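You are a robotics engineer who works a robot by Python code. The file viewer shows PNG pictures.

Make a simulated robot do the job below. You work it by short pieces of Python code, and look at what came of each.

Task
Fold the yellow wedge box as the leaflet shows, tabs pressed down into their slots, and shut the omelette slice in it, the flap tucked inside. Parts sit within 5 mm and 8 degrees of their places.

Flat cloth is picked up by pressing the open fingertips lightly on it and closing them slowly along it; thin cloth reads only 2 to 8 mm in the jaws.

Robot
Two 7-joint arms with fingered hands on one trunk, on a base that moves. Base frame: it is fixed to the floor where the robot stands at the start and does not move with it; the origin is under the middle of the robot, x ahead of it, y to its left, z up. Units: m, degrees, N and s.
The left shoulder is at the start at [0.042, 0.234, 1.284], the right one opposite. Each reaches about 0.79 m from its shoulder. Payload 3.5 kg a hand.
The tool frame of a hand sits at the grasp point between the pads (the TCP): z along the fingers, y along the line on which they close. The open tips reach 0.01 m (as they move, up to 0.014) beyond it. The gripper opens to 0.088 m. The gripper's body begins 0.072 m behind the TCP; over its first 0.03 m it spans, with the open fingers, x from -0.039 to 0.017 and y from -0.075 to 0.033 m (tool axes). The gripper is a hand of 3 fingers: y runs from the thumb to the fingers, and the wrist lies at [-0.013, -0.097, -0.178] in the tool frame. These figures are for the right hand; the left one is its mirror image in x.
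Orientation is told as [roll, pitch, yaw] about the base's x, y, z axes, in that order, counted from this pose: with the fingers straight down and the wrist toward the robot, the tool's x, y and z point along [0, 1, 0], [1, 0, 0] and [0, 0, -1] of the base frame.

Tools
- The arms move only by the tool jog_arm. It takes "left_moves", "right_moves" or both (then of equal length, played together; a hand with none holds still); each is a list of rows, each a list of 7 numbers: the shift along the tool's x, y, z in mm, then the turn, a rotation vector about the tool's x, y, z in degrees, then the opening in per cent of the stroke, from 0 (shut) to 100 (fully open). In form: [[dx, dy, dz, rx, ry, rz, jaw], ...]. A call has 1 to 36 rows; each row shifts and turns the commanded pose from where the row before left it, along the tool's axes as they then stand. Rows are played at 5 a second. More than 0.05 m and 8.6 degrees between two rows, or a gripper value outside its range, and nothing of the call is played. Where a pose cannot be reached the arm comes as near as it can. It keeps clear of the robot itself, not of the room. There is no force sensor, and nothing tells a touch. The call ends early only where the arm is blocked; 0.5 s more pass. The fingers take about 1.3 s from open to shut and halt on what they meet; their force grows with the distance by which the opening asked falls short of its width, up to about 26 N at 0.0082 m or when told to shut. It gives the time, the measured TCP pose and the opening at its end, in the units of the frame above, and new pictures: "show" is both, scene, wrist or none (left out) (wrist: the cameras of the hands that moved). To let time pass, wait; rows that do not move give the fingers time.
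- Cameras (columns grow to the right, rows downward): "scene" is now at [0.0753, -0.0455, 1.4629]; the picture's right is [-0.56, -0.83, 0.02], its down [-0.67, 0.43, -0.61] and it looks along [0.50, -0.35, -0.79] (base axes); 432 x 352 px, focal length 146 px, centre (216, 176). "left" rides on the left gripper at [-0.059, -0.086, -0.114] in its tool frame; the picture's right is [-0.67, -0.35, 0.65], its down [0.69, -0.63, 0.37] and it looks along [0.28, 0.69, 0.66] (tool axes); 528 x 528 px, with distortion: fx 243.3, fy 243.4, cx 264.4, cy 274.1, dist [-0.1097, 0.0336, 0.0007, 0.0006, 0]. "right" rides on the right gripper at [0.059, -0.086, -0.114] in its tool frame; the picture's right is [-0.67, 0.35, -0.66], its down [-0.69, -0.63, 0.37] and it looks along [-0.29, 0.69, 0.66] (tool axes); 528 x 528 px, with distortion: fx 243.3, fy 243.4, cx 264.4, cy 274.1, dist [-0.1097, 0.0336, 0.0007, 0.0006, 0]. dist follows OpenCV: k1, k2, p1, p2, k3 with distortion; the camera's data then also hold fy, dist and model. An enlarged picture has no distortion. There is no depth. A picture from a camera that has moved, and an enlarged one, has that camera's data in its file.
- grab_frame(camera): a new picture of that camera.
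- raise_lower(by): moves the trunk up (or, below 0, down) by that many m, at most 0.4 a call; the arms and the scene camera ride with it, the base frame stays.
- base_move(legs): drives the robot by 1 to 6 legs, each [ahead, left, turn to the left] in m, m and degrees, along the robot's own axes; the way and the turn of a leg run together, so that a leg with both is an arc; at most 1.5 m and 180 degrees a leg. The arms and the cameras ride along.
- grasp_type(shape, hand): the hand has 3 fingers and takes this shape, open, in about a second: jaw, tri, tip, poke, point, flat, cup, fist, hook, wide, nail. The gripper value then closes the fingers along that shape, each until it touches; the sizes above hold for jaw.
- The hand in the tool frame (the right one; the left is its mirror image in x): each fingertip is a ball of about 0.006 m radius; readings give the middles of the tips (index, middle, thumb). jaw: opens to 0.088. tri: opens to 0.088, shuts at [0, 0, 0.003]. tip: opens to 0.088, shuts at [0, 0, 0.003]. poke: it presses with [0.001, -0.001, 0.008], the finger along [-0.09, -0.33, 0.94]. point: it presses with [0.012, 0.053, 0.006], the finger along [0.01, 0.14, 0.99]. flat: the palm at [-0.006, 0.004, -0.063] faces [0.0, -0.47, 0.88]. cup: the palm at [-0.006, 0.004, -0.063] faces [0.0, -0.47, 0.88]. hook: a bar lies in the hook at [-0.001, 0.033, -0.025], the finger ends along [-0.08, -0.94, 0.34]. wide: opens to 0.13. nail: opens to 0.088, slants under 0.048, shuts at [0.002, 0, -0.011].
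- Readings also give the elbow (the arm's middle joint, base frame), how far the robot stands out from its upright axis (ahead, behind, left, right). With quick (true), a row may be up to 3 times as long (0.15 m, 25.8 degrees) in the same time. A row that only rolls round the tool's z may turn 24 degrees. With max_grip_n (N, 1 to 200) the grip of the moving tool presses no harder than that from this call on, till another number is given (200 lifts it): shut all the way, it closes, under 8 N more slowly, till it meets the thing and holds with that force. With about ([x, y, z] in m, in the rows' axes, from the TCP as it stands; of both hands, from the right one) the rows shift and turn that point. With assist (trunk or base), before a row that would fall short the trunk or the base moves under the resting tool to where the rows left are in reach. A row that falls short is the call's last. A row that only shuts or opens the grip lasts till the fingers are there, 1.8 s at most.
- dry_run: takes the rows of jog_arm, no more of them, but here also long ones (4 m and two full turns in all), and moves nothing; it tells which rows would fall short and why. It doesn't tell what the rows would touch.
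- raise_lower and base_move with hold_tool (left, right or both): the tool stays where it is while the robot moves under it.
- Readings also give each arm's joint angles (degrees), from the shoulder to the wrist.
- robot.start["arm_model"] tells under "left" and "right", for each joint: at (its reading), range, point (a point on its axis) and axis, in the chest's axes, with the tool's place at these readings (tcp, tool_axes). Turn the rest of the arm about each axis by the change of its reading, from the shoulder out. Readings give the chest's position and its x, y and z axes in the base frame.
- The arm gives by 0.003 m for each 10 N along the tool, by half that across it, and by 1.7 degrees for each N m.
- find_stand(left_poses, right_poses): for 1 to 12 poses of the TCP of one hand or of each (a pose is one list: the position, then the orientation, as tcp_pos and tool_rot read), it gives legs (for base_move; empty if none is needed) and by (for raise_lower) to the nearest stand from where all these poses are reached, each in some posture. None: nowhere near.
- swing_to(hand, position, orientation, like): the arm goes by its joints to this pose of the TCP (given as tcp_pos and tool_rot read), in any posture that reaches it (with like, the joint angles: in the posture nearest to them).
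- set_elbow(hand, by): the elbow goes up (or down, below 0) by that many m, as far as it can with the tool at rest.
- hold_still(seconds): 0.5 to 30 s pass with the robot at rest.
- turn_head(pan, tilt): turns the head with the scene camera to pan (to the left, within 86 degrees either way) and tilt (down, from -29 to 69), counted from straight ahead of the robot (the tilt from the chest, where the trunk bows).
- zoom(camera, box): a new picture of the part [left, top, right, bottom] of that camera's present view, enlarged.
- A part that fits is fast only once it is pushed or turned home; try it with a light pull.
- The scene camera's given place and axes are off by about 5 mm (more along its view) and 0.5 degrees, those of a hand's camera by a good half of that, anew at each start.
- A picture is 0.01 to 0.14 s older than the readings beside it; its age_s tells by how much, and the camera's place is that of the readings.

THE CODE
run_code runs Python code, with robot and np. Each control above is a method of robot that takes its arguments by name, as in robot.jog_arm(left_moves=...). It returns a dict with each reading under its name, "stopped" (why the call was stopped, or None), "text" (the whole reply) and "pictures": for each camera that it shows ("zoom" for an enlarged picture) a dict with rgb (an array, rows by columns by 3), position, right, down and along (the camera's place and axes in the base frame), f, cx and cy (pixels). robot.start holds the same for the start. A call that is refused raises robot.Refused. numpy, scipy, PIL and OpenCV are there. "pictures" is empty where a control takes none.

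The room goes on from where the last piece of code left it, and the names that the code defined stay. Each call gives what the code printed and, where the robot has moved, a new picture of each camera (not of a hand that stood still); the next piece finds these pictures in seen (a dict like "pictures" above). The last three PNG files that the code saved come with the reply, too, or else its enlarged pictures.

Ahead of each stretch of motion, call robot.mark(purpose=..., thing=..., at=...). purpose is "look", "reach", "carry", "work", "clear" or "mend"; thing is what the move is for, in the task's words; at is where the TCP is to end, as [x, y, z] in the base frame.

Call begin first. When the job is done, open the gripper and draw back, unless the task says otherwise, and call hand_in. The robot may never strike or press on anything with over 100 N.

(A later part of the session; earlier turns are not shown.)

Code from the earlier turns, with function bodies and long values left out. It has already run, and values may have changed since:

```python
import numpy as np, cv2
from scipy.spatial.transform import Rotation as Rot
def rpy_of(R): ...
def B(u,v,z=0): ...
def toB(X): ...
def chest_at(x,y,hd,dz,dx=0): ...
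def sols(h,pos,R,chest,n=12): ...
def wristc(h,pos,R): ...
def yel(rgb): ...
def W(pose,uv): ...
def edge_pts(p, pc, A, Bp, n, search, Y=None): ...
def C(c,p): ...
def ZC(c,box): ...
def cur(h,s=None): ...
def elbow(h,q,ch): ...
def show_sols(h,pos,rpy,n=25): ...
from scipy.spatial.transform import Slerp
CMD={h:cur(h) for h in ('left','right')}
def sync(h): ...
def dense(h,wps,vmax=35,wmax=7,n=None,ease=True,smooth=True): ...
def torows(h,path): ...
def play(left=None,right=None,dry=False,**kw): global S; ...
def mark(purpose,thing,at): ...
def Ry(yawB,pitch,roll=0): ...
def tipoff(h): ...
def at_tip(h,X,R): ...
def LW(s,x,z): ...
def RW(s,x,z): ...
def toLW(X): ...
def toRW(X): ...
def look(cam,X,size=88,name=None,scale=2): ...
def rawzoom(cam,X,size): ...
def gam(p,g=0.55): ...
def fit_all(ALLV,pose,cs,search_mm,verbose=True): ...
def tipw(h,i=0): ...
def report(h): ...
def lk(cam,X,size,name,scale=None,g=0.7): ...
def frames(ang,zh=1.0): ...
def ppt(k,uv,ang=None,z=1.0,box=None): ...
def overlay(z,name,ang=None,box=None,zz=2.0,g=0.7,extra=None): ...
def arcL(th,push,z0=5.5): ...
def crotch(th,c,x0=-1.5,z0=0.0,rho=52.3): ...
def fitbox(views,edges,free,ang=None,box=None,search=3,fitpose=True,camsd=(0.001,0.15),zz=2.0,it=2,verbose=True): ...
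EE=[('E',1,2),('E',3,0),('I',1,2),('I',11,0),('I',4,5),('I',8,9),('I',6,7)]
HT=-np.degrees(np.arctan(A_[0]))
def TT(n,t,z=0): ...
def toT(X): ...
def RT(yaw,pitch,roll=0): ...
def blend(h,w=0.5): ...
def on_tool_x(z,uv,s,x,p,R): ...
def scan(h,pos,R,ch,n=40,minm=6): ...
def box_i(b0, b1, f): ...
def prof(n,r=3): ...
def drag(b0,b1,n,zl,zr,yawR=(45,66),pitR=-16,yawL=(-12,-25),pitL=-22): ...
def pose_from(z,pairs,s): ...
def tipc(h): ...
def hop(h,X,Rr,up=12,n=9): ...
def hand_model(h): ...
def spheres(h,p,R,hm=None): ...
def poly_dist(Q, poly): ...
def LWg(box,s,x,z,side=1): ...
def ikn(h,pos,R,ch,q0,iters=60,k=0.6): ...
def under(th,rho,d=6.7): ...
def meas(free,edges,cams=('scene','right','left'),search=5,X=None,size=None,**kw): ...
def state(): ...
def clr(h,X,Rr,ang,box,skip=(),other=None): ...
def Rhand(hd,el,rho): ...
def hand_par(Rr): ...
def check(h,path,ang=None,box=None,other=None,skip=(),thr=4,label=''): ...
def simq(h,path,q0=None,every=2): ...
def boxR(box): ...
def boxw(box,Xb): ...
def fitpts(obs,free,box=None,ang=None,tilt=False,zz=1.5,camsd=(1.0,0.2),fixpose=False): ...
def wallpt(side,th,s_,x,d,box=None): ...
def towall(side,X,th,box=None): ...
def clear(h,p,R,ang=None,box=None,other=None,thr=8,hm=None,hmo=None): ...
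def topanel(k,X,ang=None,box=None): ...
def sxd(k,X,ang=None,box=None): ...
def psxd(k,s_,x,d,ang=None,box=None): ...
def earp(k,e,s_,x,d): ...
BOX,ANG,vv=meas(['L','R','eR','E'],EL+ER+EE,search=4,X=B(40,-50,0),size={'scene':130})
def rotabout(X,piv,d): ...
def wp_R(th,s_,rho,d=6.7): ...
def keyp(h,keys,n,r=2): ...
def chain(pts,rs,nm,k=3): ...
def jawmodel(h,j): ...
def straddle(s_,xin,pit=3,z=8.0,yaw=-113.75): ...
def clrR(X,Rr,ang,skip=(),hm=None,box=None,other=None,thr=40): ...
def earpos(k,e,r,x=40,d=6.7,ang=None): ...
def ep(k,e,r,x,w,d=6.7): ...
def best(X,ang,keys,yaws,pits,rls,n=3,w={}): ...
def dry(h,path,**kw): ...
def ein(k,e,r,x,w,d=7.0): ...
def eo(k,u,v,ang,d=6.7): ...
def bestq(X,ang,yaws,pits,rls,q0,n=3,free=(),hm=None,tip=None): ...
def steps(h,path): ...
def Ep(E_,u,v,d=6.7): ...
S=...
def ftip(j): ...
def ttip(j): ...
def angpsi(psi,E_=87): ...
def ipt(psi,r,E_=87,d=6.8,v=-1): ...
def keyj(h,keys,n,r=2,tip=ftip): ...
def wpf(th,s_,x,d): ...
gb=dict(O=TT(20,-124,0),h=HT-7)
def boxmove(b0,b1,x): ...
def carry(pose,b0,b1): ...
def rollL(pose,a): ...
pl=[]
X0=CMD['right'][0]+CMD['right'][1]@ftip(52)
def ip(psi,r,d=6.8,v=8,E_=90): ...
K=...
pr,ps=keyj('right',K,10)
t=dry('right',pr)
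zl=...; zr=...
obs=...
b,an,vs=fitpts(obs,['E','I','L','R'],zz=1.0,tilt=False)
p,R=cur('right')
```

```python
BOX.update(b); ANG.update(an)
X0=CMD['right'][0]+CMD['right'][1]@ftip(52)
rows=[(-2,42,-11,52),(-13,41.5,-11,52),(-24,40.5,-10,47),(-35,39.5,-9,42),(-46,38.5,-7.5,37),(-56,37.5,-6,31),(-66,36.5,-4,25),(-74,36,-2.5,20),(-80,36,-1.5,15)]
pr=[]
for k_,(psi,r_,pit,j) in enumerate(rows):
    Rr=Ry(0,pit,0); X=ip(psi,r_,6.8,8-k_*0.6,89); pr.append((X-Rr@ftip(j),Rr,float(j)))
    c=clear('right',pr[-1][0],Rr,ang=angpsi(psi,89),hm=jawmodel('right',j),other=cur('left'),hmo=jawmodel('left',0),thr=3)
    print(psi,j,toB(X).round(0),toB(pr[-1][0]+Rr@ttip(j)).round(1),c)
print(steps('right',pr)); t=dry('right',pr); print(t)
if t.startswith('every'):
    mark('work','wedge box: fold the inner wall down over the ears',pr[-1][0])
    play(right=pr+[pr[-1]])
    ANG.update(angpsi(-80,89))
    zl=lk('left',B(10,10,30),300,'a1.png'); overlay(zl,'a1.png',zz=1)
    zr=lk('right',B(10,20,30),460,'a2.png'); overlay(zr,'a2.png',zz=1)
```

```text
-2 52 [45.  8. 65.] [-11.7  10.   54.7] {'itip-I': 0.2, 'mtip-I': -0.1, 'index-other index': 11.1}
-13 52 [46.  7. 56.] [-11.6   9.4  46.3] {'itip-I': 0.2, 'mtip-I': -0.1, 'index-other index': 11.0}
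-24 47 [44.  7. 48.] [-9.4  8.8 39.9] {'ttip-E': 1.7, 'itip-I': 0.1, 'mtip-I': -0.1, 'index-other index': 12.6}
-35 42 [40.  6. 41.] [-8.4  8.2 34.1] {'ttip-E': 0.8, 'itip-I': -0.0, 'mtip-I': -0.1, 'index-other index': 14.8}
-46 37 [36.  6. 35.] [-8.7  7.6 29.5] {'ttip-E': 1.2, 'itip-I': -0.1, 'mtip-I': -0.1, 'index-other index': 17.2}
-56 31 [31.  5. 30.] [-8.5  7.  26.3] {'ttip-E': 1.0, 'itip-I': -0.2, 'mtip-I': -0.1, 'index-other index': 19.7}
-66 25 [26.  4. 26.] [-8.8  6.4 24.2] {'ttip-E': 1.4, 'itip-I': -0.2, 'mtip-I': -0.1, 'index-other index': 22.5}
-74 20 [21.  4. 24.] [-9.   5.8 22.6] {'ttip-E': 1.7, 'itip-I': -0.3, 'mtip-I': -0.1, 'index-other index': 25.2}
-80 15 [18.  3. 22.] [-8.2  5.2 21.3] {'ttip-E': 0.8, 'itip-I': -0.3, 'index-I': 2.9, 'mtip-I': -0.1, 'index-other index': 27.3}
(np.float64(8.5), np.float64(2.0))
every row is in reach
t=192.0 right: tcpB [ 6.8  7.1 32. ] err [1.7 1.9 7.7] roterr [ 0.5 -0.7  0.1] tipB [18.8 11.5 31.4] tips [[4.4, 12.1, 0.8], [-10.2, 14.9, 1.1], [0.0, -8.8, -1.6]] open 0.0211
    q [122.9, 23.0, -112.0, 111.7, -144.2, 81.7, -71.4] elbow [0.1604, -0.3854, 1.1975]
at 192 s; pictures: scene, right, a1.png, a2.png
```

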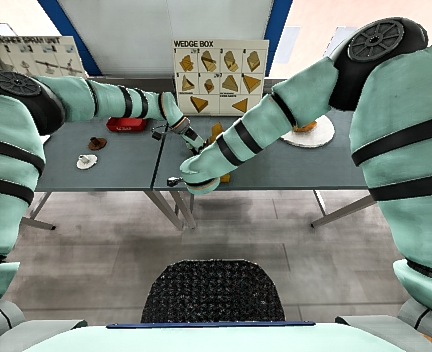

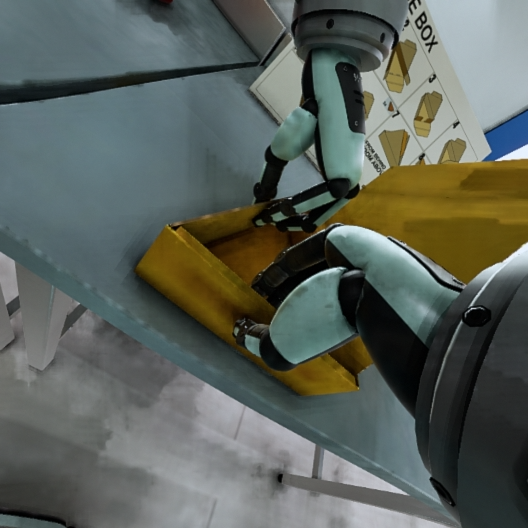

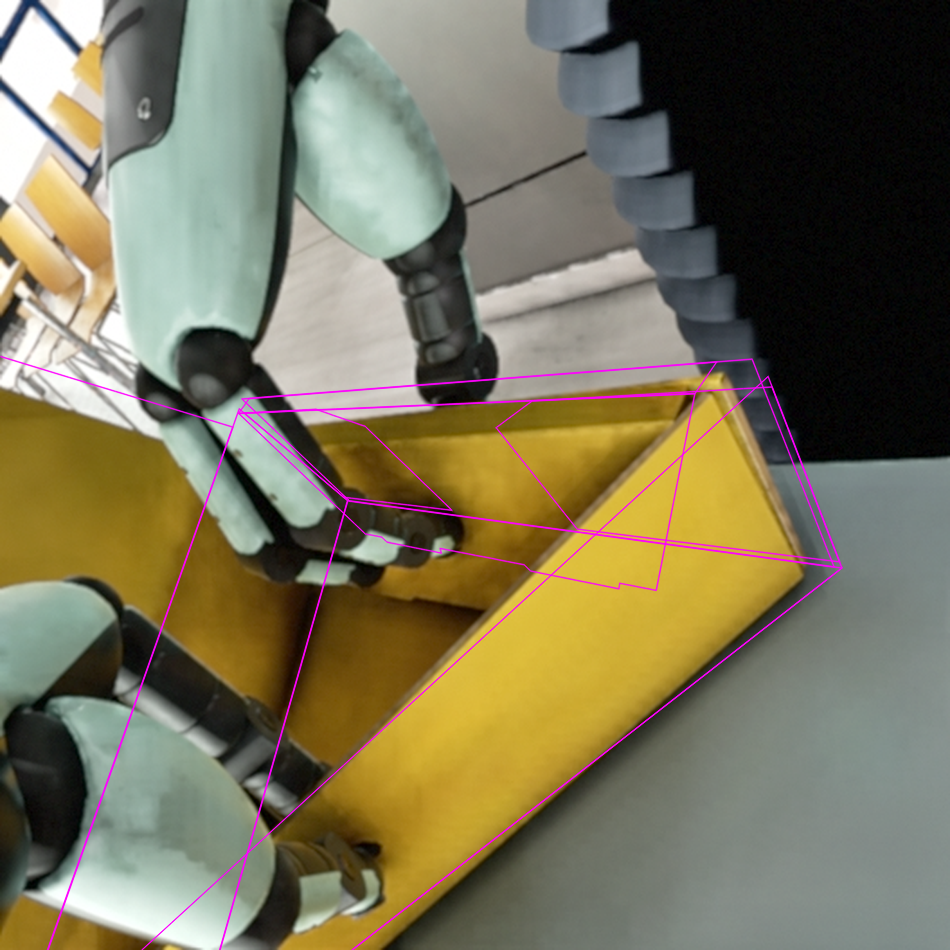

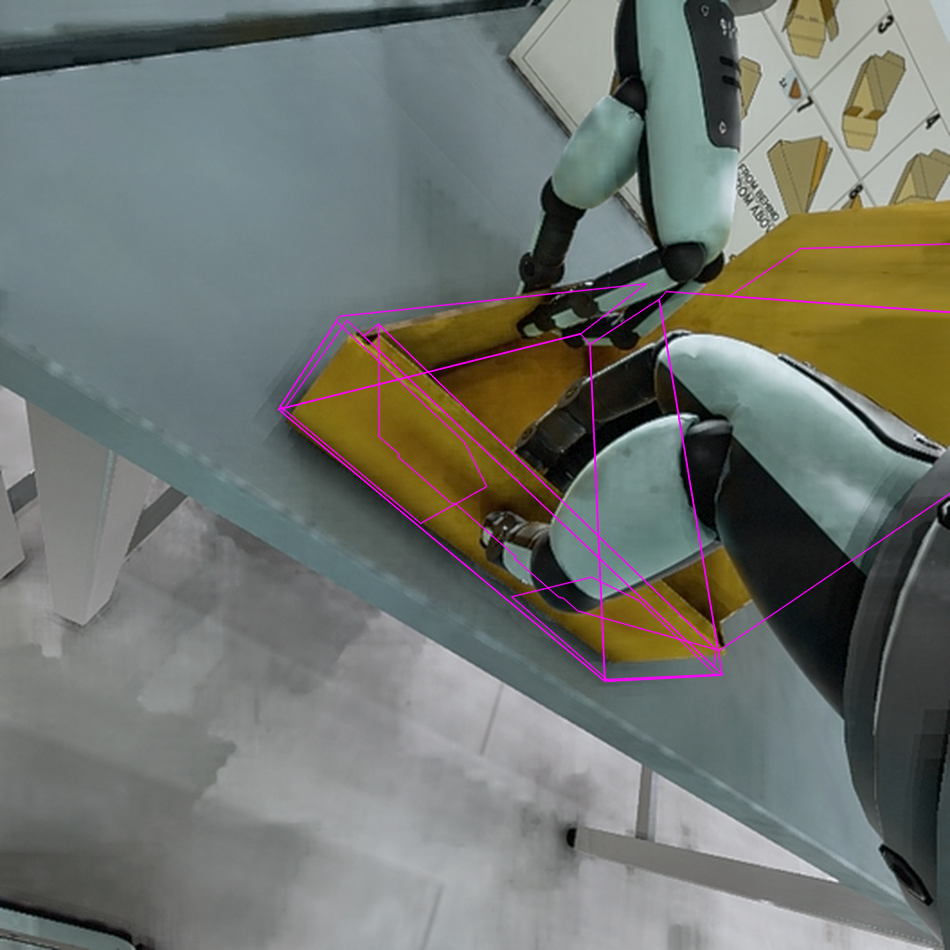

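```python
z1=lk('left',B(12,15,20),130,'a1.png',g=0.5)
z2=lk('right',B(3,70,50),130,'a2.png',g=0.5)
z3=lk('left',B(3,72,50),90,'a3.png',g=0.6)
```

```text
at 192 s; pictures: a1.png, a2.png, a3.png
```

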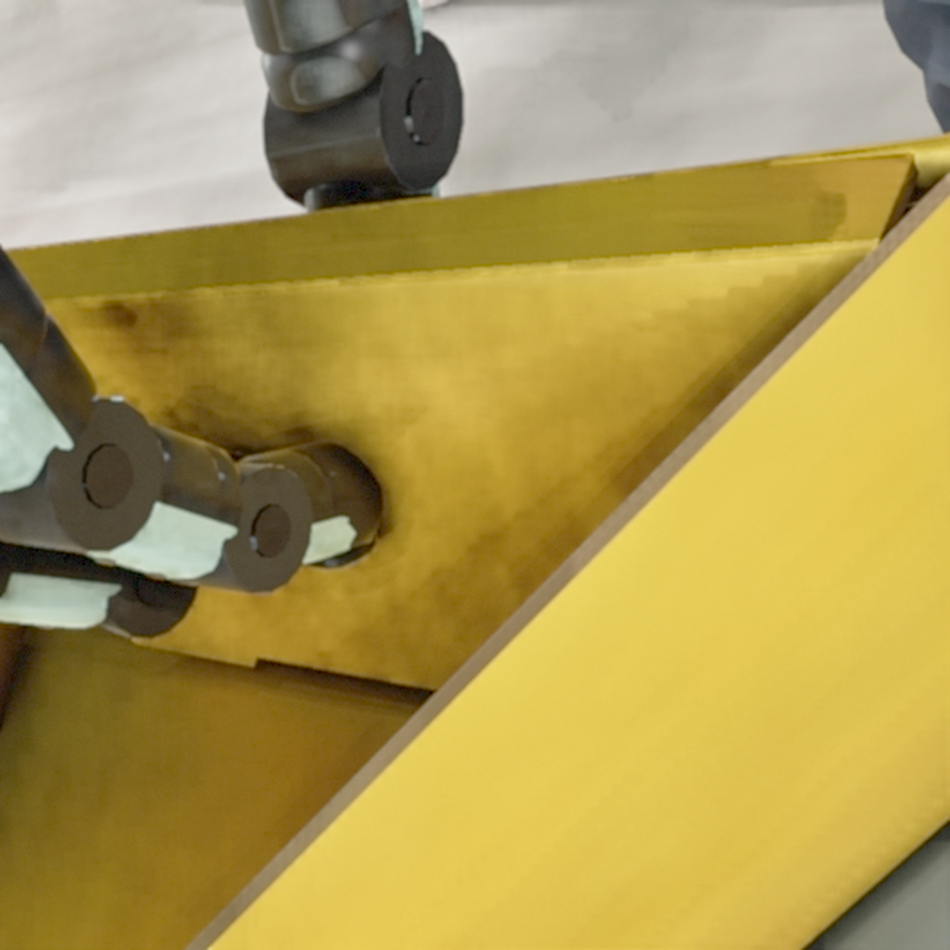

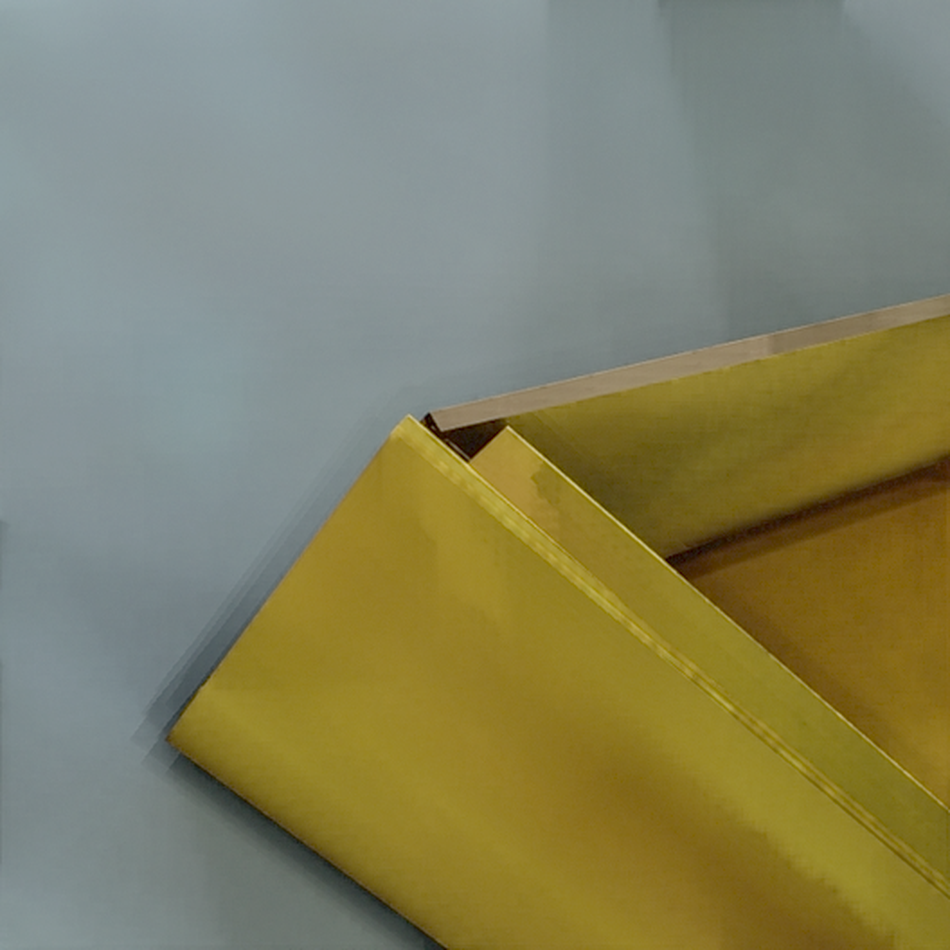

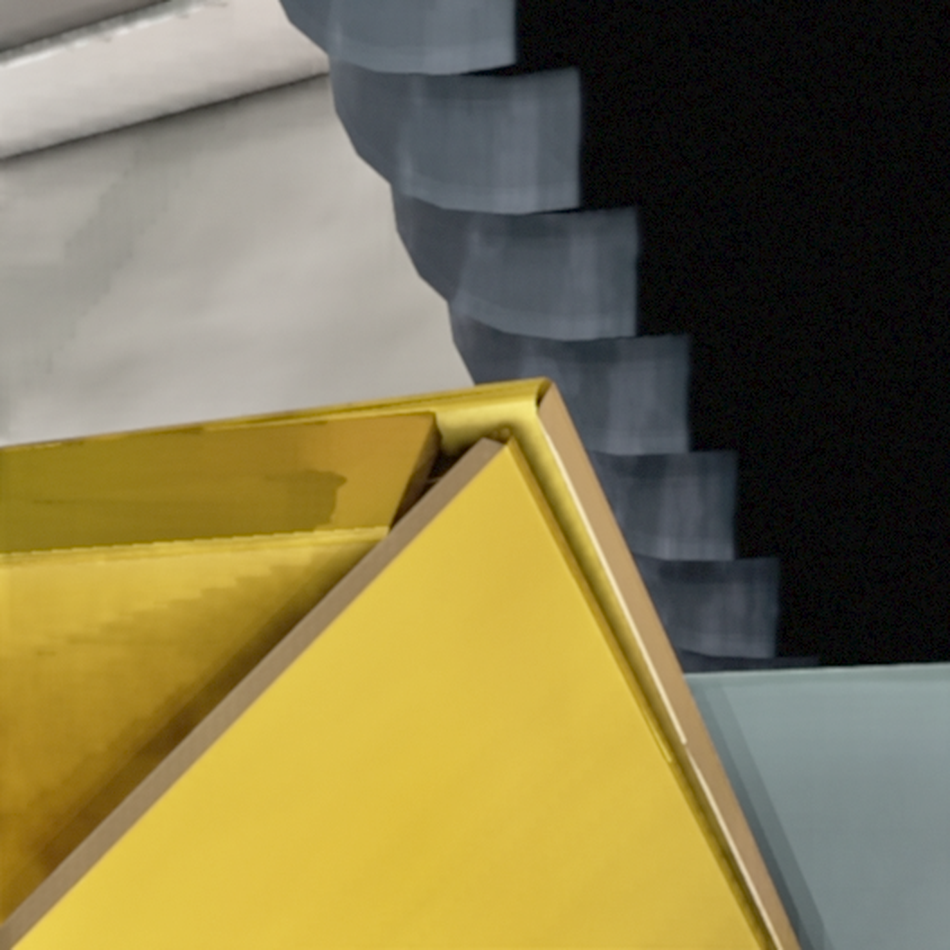

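```python
obs=[(z3,(543,380),'E',(-54.4,79.7)),(z3,(437,415),'S',(-54.4,74.6)),(z3,(389,532),'S',(-60.2,74.6)),(z3,(497,440),'L',(21,129)),
     (z1,(257,666),'I',(-113,-17)),(z1,(259,659),'I',(-110.8,-16)),(z1,(133,641),'I',(-113,-43)),(z1,(880,241),'S',(-60.2,74.6)),
     (z2,(408,416),'E',(-54.4,79.7)),(z2,(168,738),'floor',(0,81.2)),(z2,(507,428),'S',(-60.2,74.6)),(z2,(470,460),'S',(-54.4,74.6)),(z2,(434,420),'L',(21,129)),
     (zl,(803,576),'floor',(0,81.2)),(zr,(606,661),'floor',(0,-81.2)),(zr,(722,654),'E',(-54.4,-79.7)),(zr,(790,216),'flap',(201.5,-127.2))]
b,an,vs=fitpts(obs,['E','S','I','L','R'],ang=dict(ANG,S=125,I=35),zz=0.5,tilt=False)
overlay(vs[1],'a1.png',an,b,zz=0.5,g=0.5); overlay(vs[0],'a2.png',an,b,zz=0.5)
print((boxR(b).T@(ppt('I',[-113,-17],an,1,b)[0]-b['O'])*1000).round(1))
p,R=cur('right'); print([((p+R@np.array(t)-b['O'])@boxR(b)*1000).round(1) for t in S['right_fingertips']], rpy_of(R)[2]-b['h'])
report('left')
```

```text
T [  26.3 -131.    -0. ] hd -3.0 tilt [0 0] {'E': (np.float64(87.8), np.float64(0.8)), 'S': (np.float64(118.2), np.float64(10.3)), 'I': (np.float64(43.2), np.float64(11.2)), 'L': (np.float64(94.2), np.float64(1.4)), 'R': (np.float64(92.9), np.float64(2.1))} res [0.1 1.  0.1 0.8 0.1 0.7 0.4 0.6 0.6 2.4 0.5 0.9 1.  1.1 1.8 1.  3.3]
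[ 21.9 -17.    3.5]
[array([13.5, 13.7, 31.7]), array([15.7, -1. , 31.3]), array([-7.7, 10.1, 33.3])] -2.3044102825883854
t=192.0 left: tcpB [94.3 38.6 33.1] err [-2.1 -0.8  0.3] roterr [-0.2 -0.2 -0.2] tipB [90.3 40.6 30.4] tips [[-4.4, 1.4, 2.3], [10.9, 3.0, 1.2], [2.5, -5.4, 1.8]] open 0.0001
    q [108.8, 39.0, -116.3, 67.8, -31.5, 67.0, 59.4] elbow [0.2666, 0.0855, 1.141]
at 192 s; pictures: a1.png, a2.png
```

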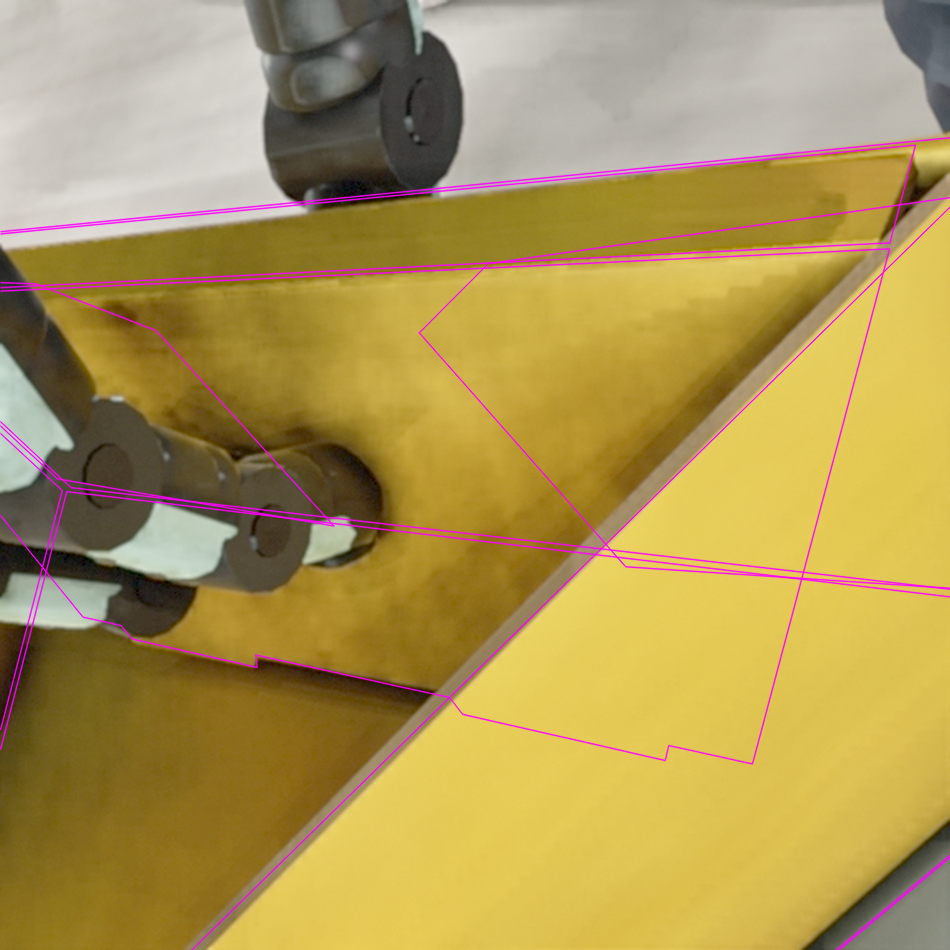

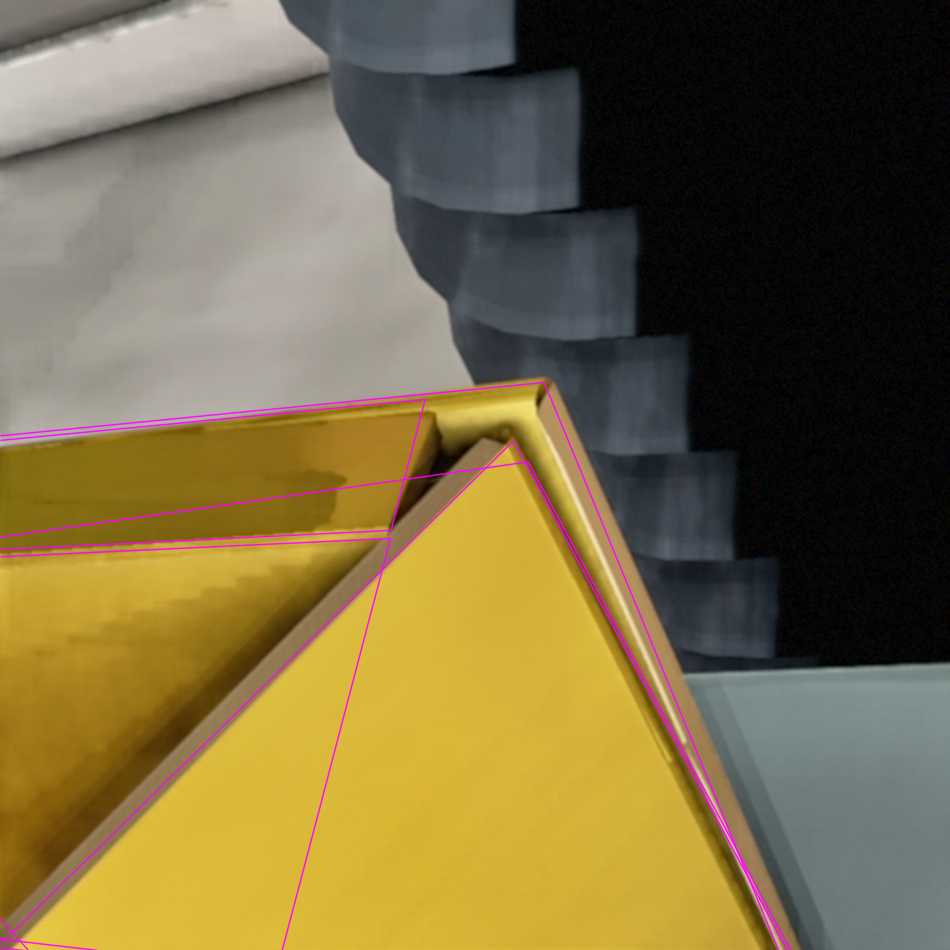

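```python
BOX.update(b); ANG.update(an)
p0,R0c=CMD['right']; Rn=Ry(-1,0,0)
d=boxR(BOX)@np.array([-0.0008,0,0.0095])
pr=[(p0+d*x,Slerp([0,1],Rot.from_matrix([R0c,Rn]))(x).as_matrix(),j) for x,j in ((0.35,15),(0.7,8),(0.92,0),(1,0),(1,0),(1,0))]
mark('work','wedge box: pinch the inner wall against the end wall, tabs to their slots',pr[-1][0])
play(right=pr)
z1=lk('left',B(12,15,25),170,'a1.png',g=0.5)
z2=lk('right',B(3,40,40),260,'a2.png',g=0.6)
```

```text
t=193.2 right: tcpB [-1.1  7.1 34.5] err [ 0.2 -0.8  0.7] roterr [ 0.2 -0.4 -0.1] tipB [ 9.2 12.2 32.9] tips [[5.3, 10.3, 1.4], [-10.7, 14.2, 1.4], [0.1, -8.7, 0.2]] open 0.0187
    q [123.0, 24.1, -111.4, 112.0, -142.1, 80.3, -73.6] elbow [0.1564, -0.3898, 1.1971]
at 193 s; pictures: scene, a1.png, a2.png
```

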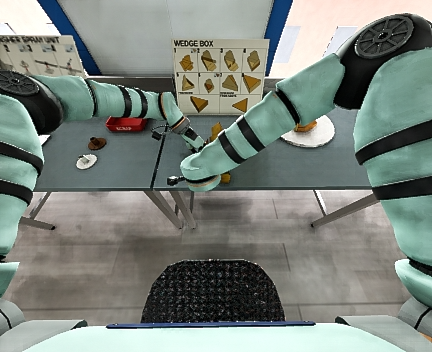

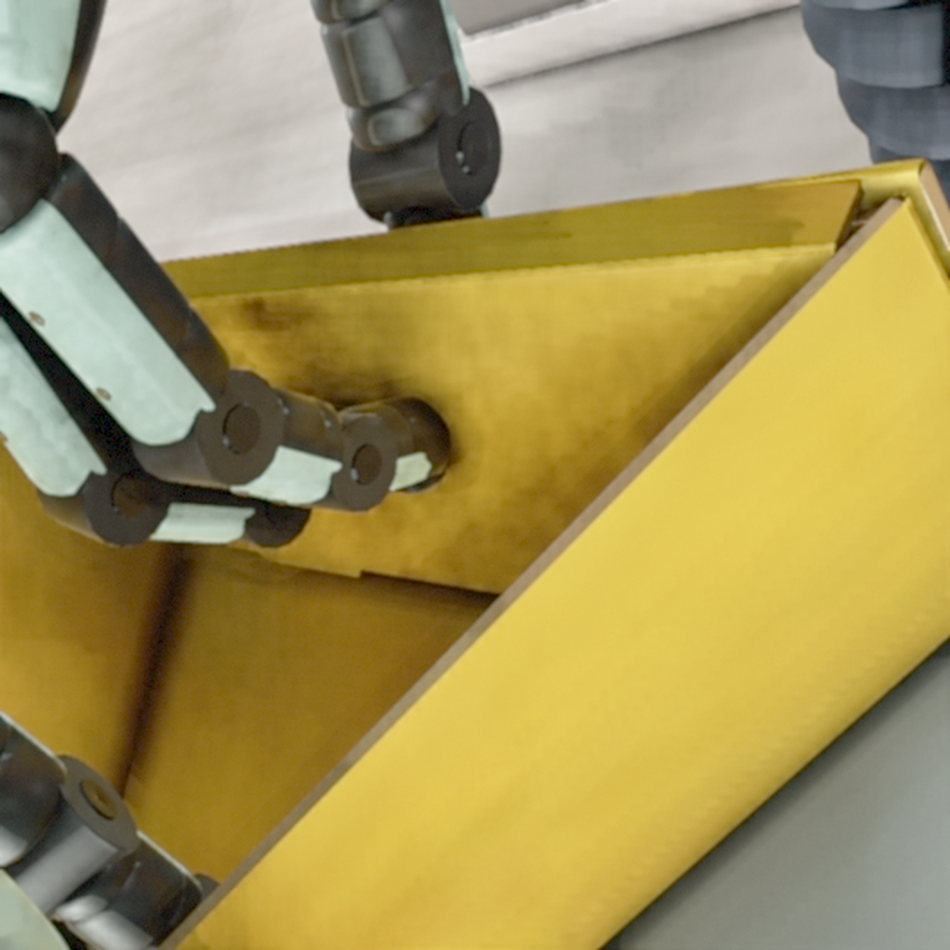

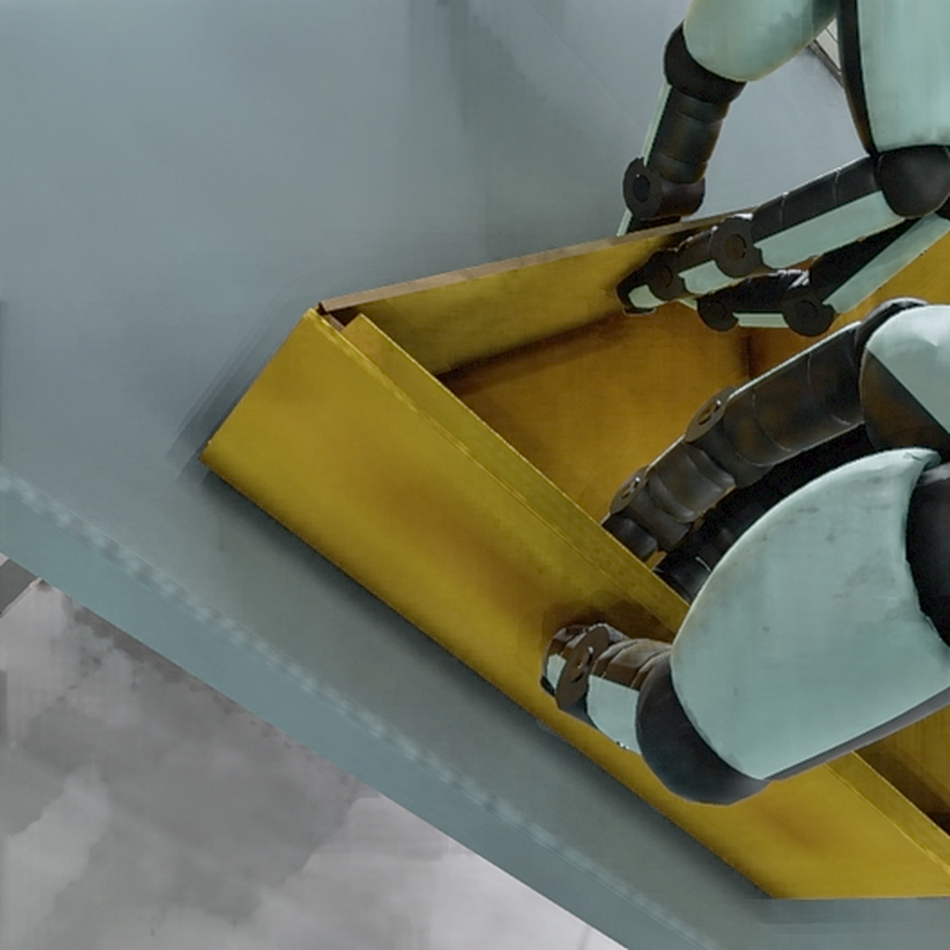

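```python
def tt(uT,zF,pit,j,v=5):
    """pose with the thumb tip at u=uT and the fingertips at height zF"""
    Rr=Ry(-1,pit,0); Rb=boxR(BOX).T@Rr; t=Rb@ttip(j)*1000; f=Rb@ftip(j)*1000
    return (B(uT-t[0],v,zF-f[2]),Rr,float(j))
pr=[tt(-10,32,1,24,7),tt(-11,31,4,31,6),tt(-11,26,8,31,6),tt(-10.5,20,11,31),tt(-10,15.5,13,31),tt(-9,14,14,31)]
pr2=[tt(-7.5,14,12,24),tt(-7,14.5,8,17),tt(-6.5,15,4,10),tt(-6,15.5,0,3)]
for w in pr+pr2:
    c=clear('right',w[0],w[1],ang=dict(ANG,S=120,I=30),hm=jawmodel('right',w[2]),other=cur('left'),hmo=jawmodel('left',0),thr=5)
    print(w[2],toB(w[0]+w[1]@ftip(w[2])).round(0),toB(w[0]+w[1]@ttip(w[2])).round(1),{k:v for k,v in c.items() if not k.endswith('-I')})
print(steps('right',pr+pr2),dry('right',pr+pr2))
```

```text
24.0 [24.  5. 32.] [-10.    7.3  33.1] {'ttip-E': 1.8, 'thumb-E': 3.8, 'index-other index': 18.9}
31.0 [29.  4. 31.] [-11.    6.4  34.4] {'ttip-E': 2.7, 'thumb-E': 4.0, 'index-other index': 14.2}
31.0 [28.  4. 26.] [-11.    6.4  32.2] {'ttip-E': 2.8, 'thumb-E': 3.6, 'index-other index': 13.0}
31.0 [28.  3. 20.] [-10.5   5.4  28.2] {'ttip-E': 2.5, 'thumb-E': 2.9, 'thumb-S': 4.8, 'index-other index': 12.1}
31.0 [29.  3. 15.] [-10.    5.4  25.1] {'ttip-E': 2.1, 'thumb-E': 2.0, 'thumb-S': 2.6, 'index-other index': 11.4}
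31.0 [29.  3. 14.] [-9.   5.4 24.2] {'ttip-E': 1.1, 'thumb-E': 0.4, 'thumb-S': 1.0, 'index-other index': 9.5}
24.0 [25.  3. 14.] [-7.5  5.3 21.5] {'ttip-E': -0.3, 'thumb-E': 0.4, 'thumb-S': 2.2, 'index-other index': 12.8}
17.0 [20.  3. 14.] [-7.   5.3 18.7] {'ttip-E': -0.7, 'thumb-E': 0.8, 'index-other index': 18.8}
10.0 [15.  3. 15.] [-6.5  5.2 16.7] {'ttip-E': -1.1, 'thumb-E': 1.2, 'index-other index': 24.3}
3.0 [10.  3. 15.] [-6.   5.1 15.6] {'itip-E': 3.2, 'mtip-E': 3.0, 'ttip-E': -1.6, 'thumb-E': 1.6}
(np.float64(8.9), np.float64(4.0)) every row is in reach
at 193 s; pictures: scene
```

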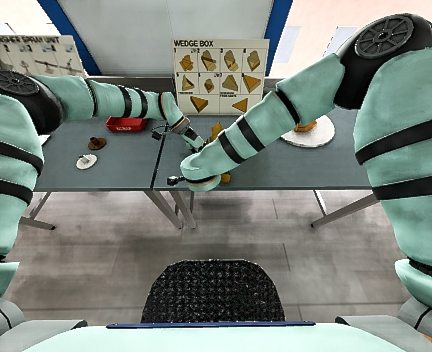

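```python
pr=[tt(-10,32.5,1,24,7),tt(-11,32,3,31,6),tt(-11.5,28,5,31,6),tt(-11.5,22,8,31),tt(-11,17,10,31),tt(-10,14,11,31),tt(-10,14,11,31)]
mark('mend','wedge box: take the inner wall lower, near its tabs',pr[-1][0])
play(right=pr)
z1=lk('left',B(15,15,25),190,'a1.png',g=0.5)
z2=lk('right',B(3,40,40),260,'a2.png',g=0.6)
p,R=cur('right'); print([toB(p+R@np.array(t)).round(1) for t in S['right_fingertips']])
```

```text
t=195.1 right: tcpB [ 8.3  3.8 21.7] err [-2.1 -1.2  1. ] roterr [0.4 0.2 0. ] tipB [24.7  8.9 15.5] tips [[5.4, 17.3, 2.6], [-9.7, 18.5, 3.0], [-0.2, -18.4, 1.8]] open 0.0243
    q [117.9, 27.7, -108.4, 104.4, -128.8, 72.4, -86.9] elbow [0.161, -0.4171, 1.179]
[array([24.9,  9. , 15.8]), array([25.7, -6.1, 15.1]), array([-10.1,   3.9,  23.5])]
at 195 s; pictures: scene, right, a1.png, a2.png
```

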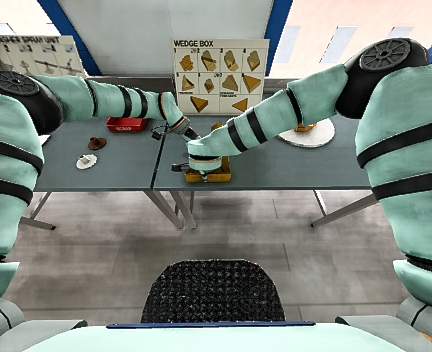

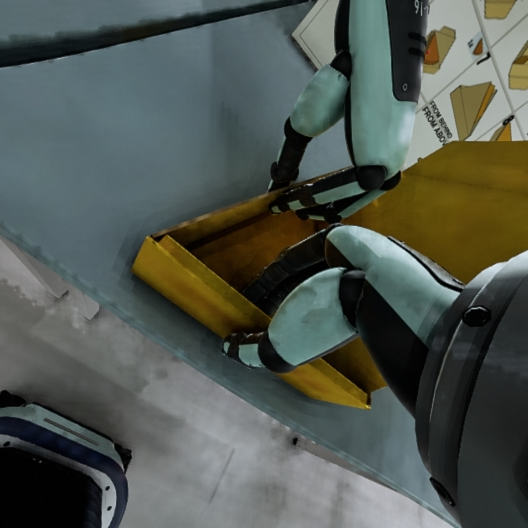

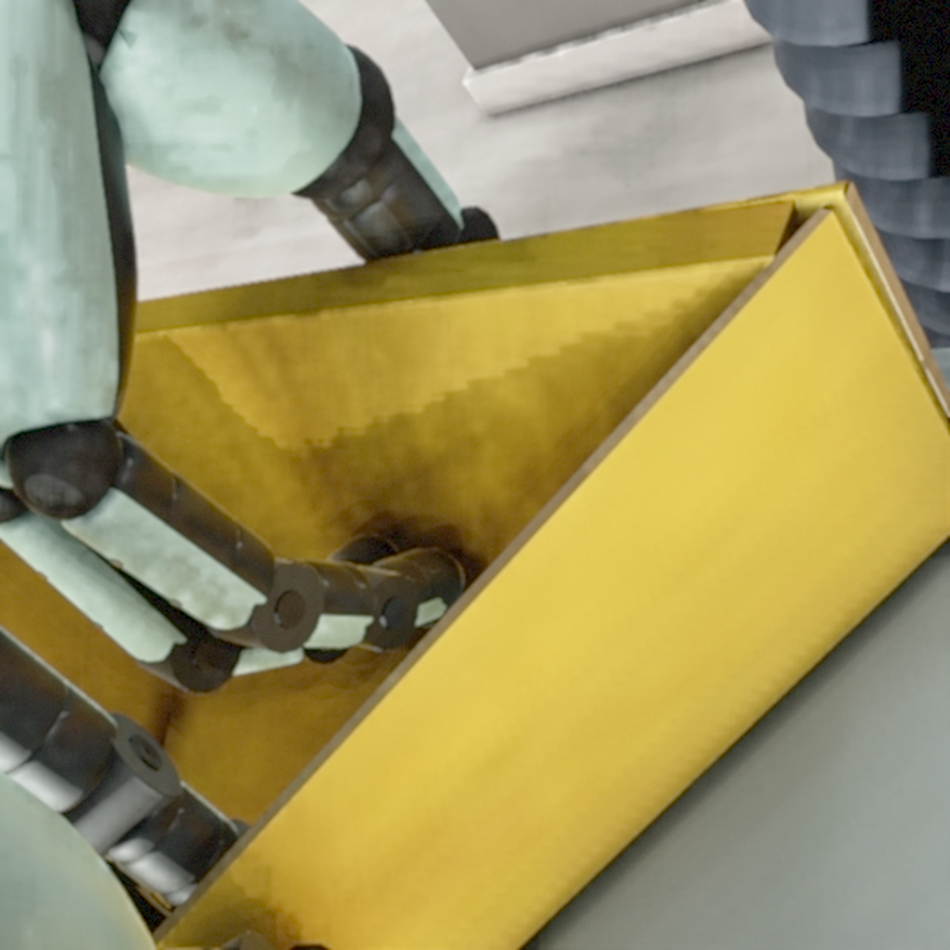

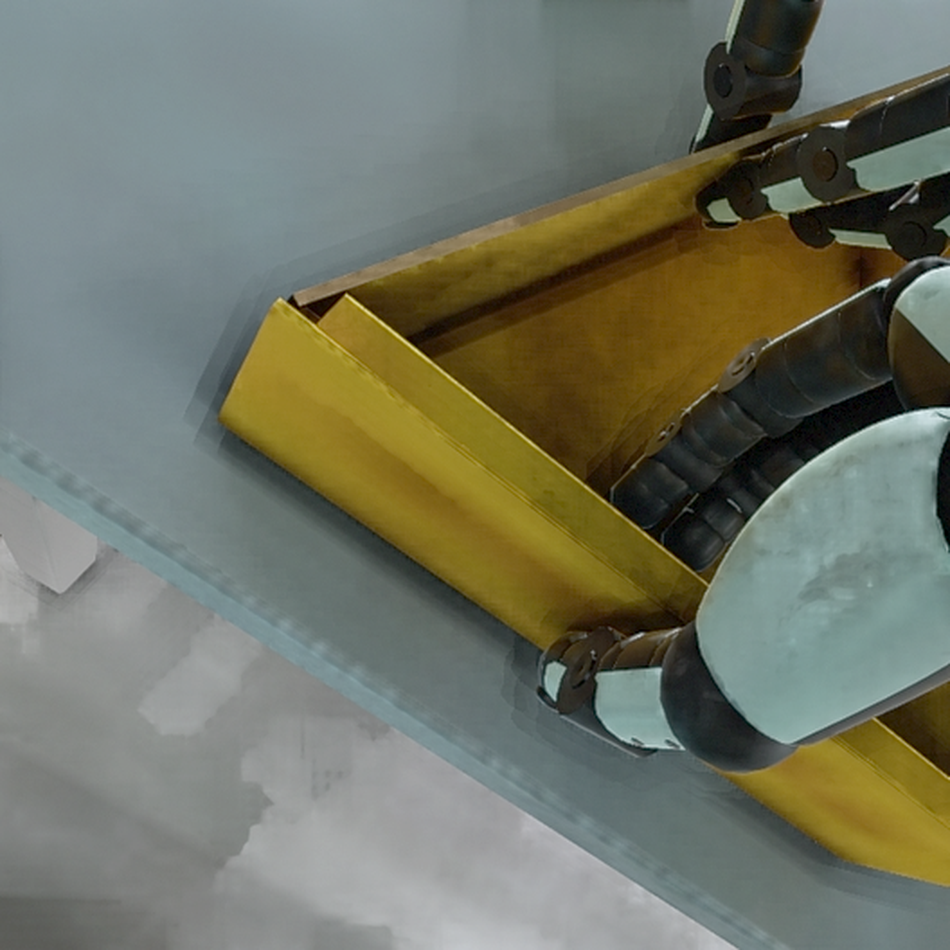

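```python
pr2=[tt(-8.5,14,10,24),tt(-7.5,14.5,7,17),tt(-7,15,4,10),tt(-6,15.5,1,3),tt(-5.2,15.5,0,0),tt(-5.2,15.5,0,0),tt(-5.2,15.5,0,0)]
pr2[3]=tt(-6,15.5,1,4); 
mark('work','wedge box: pinch the inner wall in until the tabs reach their slots',pr2[-1][0])
play(right=pr2)
z1=lk('left',B(10,5,25),190,'a1.png',g=0.5)
z2=lk('right',B(3,40,40),260,'a2.png',g=0.6)
p,R=cur('right'); print([toB(p+R@np.array(t)).round(1) for t in S['right_fingertips']])
```

```text
t=197.1 right: tcpB [-0.1  3.9 19.2] err [-1.9 -1.1  0.7] roterr [ 0.4  0.1 -0.2] tipB [ 6.6  6.7 18. ] tips [[3.1, 6.8, 0.9], [-9.1, 8.7, 0.8], [-1.5, -6.7, 0.7]] open 0.0106
    q [121.1, 23.6, -112.6, 111.1, -143.6, 79.0, -72.6] elbow [0.1624, -0.3911, 1.189]
[array([ 6.7,  6.8, 18.3]), array([ 8.4, -5.4, 18.3]), array([-6.9,  2.5, 18.5])]
at 197 s; pictures: scene, right, a1.png, a2.png
```

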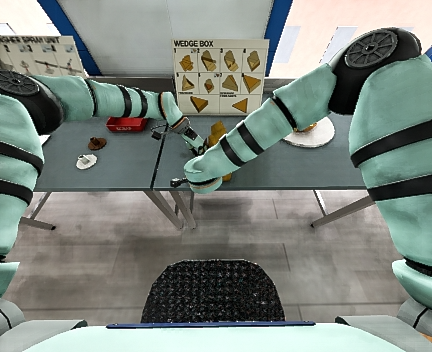

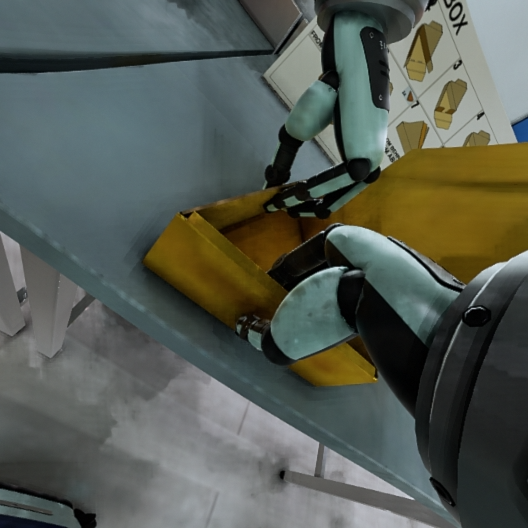

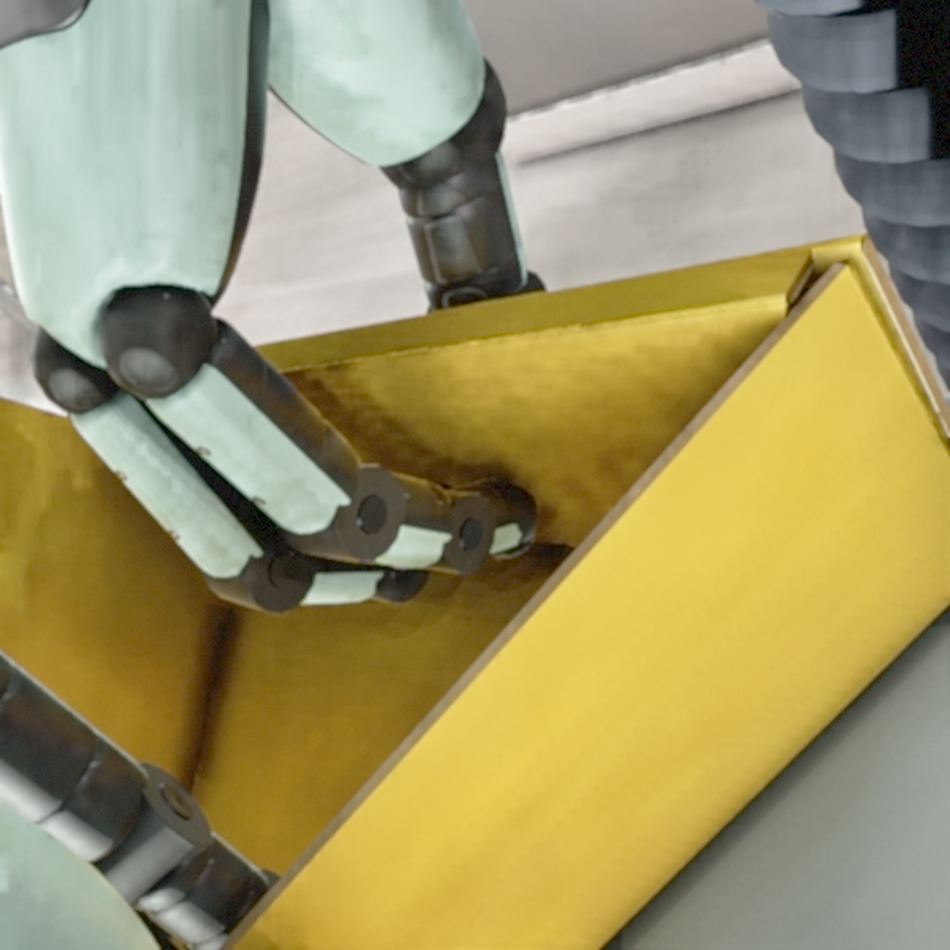

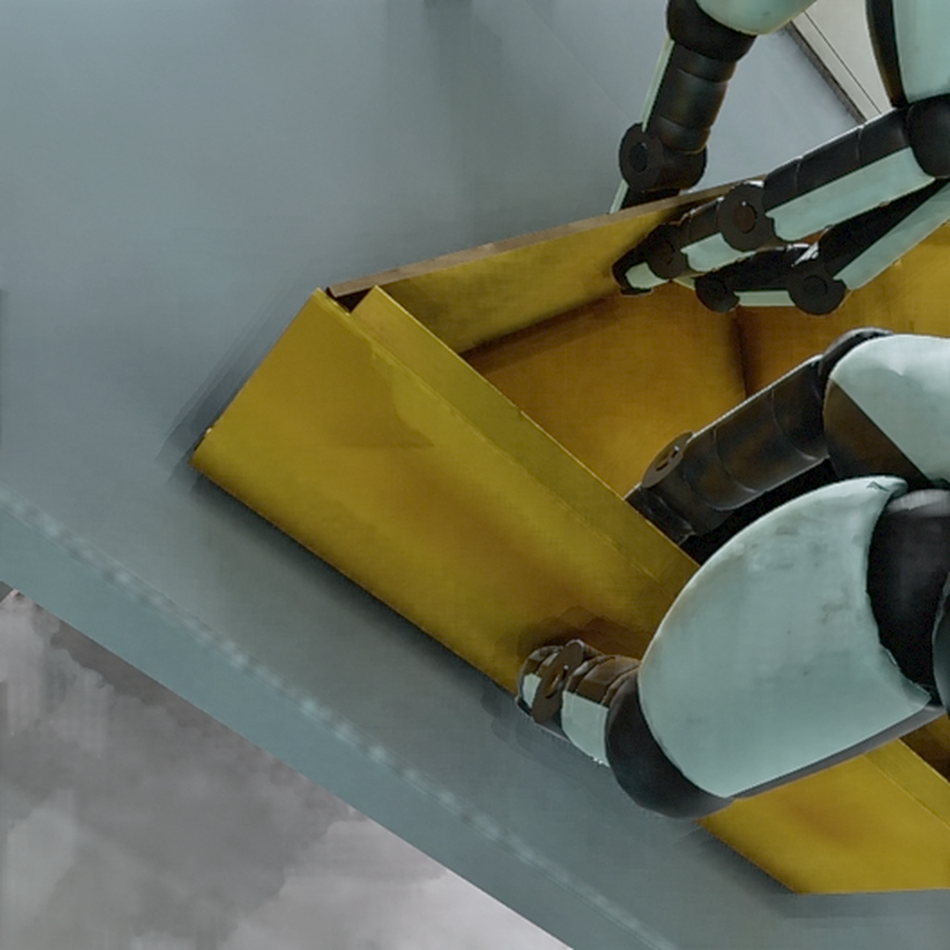

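```python
z1=lk('left',B(6,-15,4),90,'a1.png',g=0.45)
z3=lk('left',B(3,72,50),90,'a2.png',g=0.6)
z2=lk('right',B(3,72,45),110,'a3.png',g=0.6)
```

```text
at 197 s; pictures: a1.png, a2.png, a3.png
```

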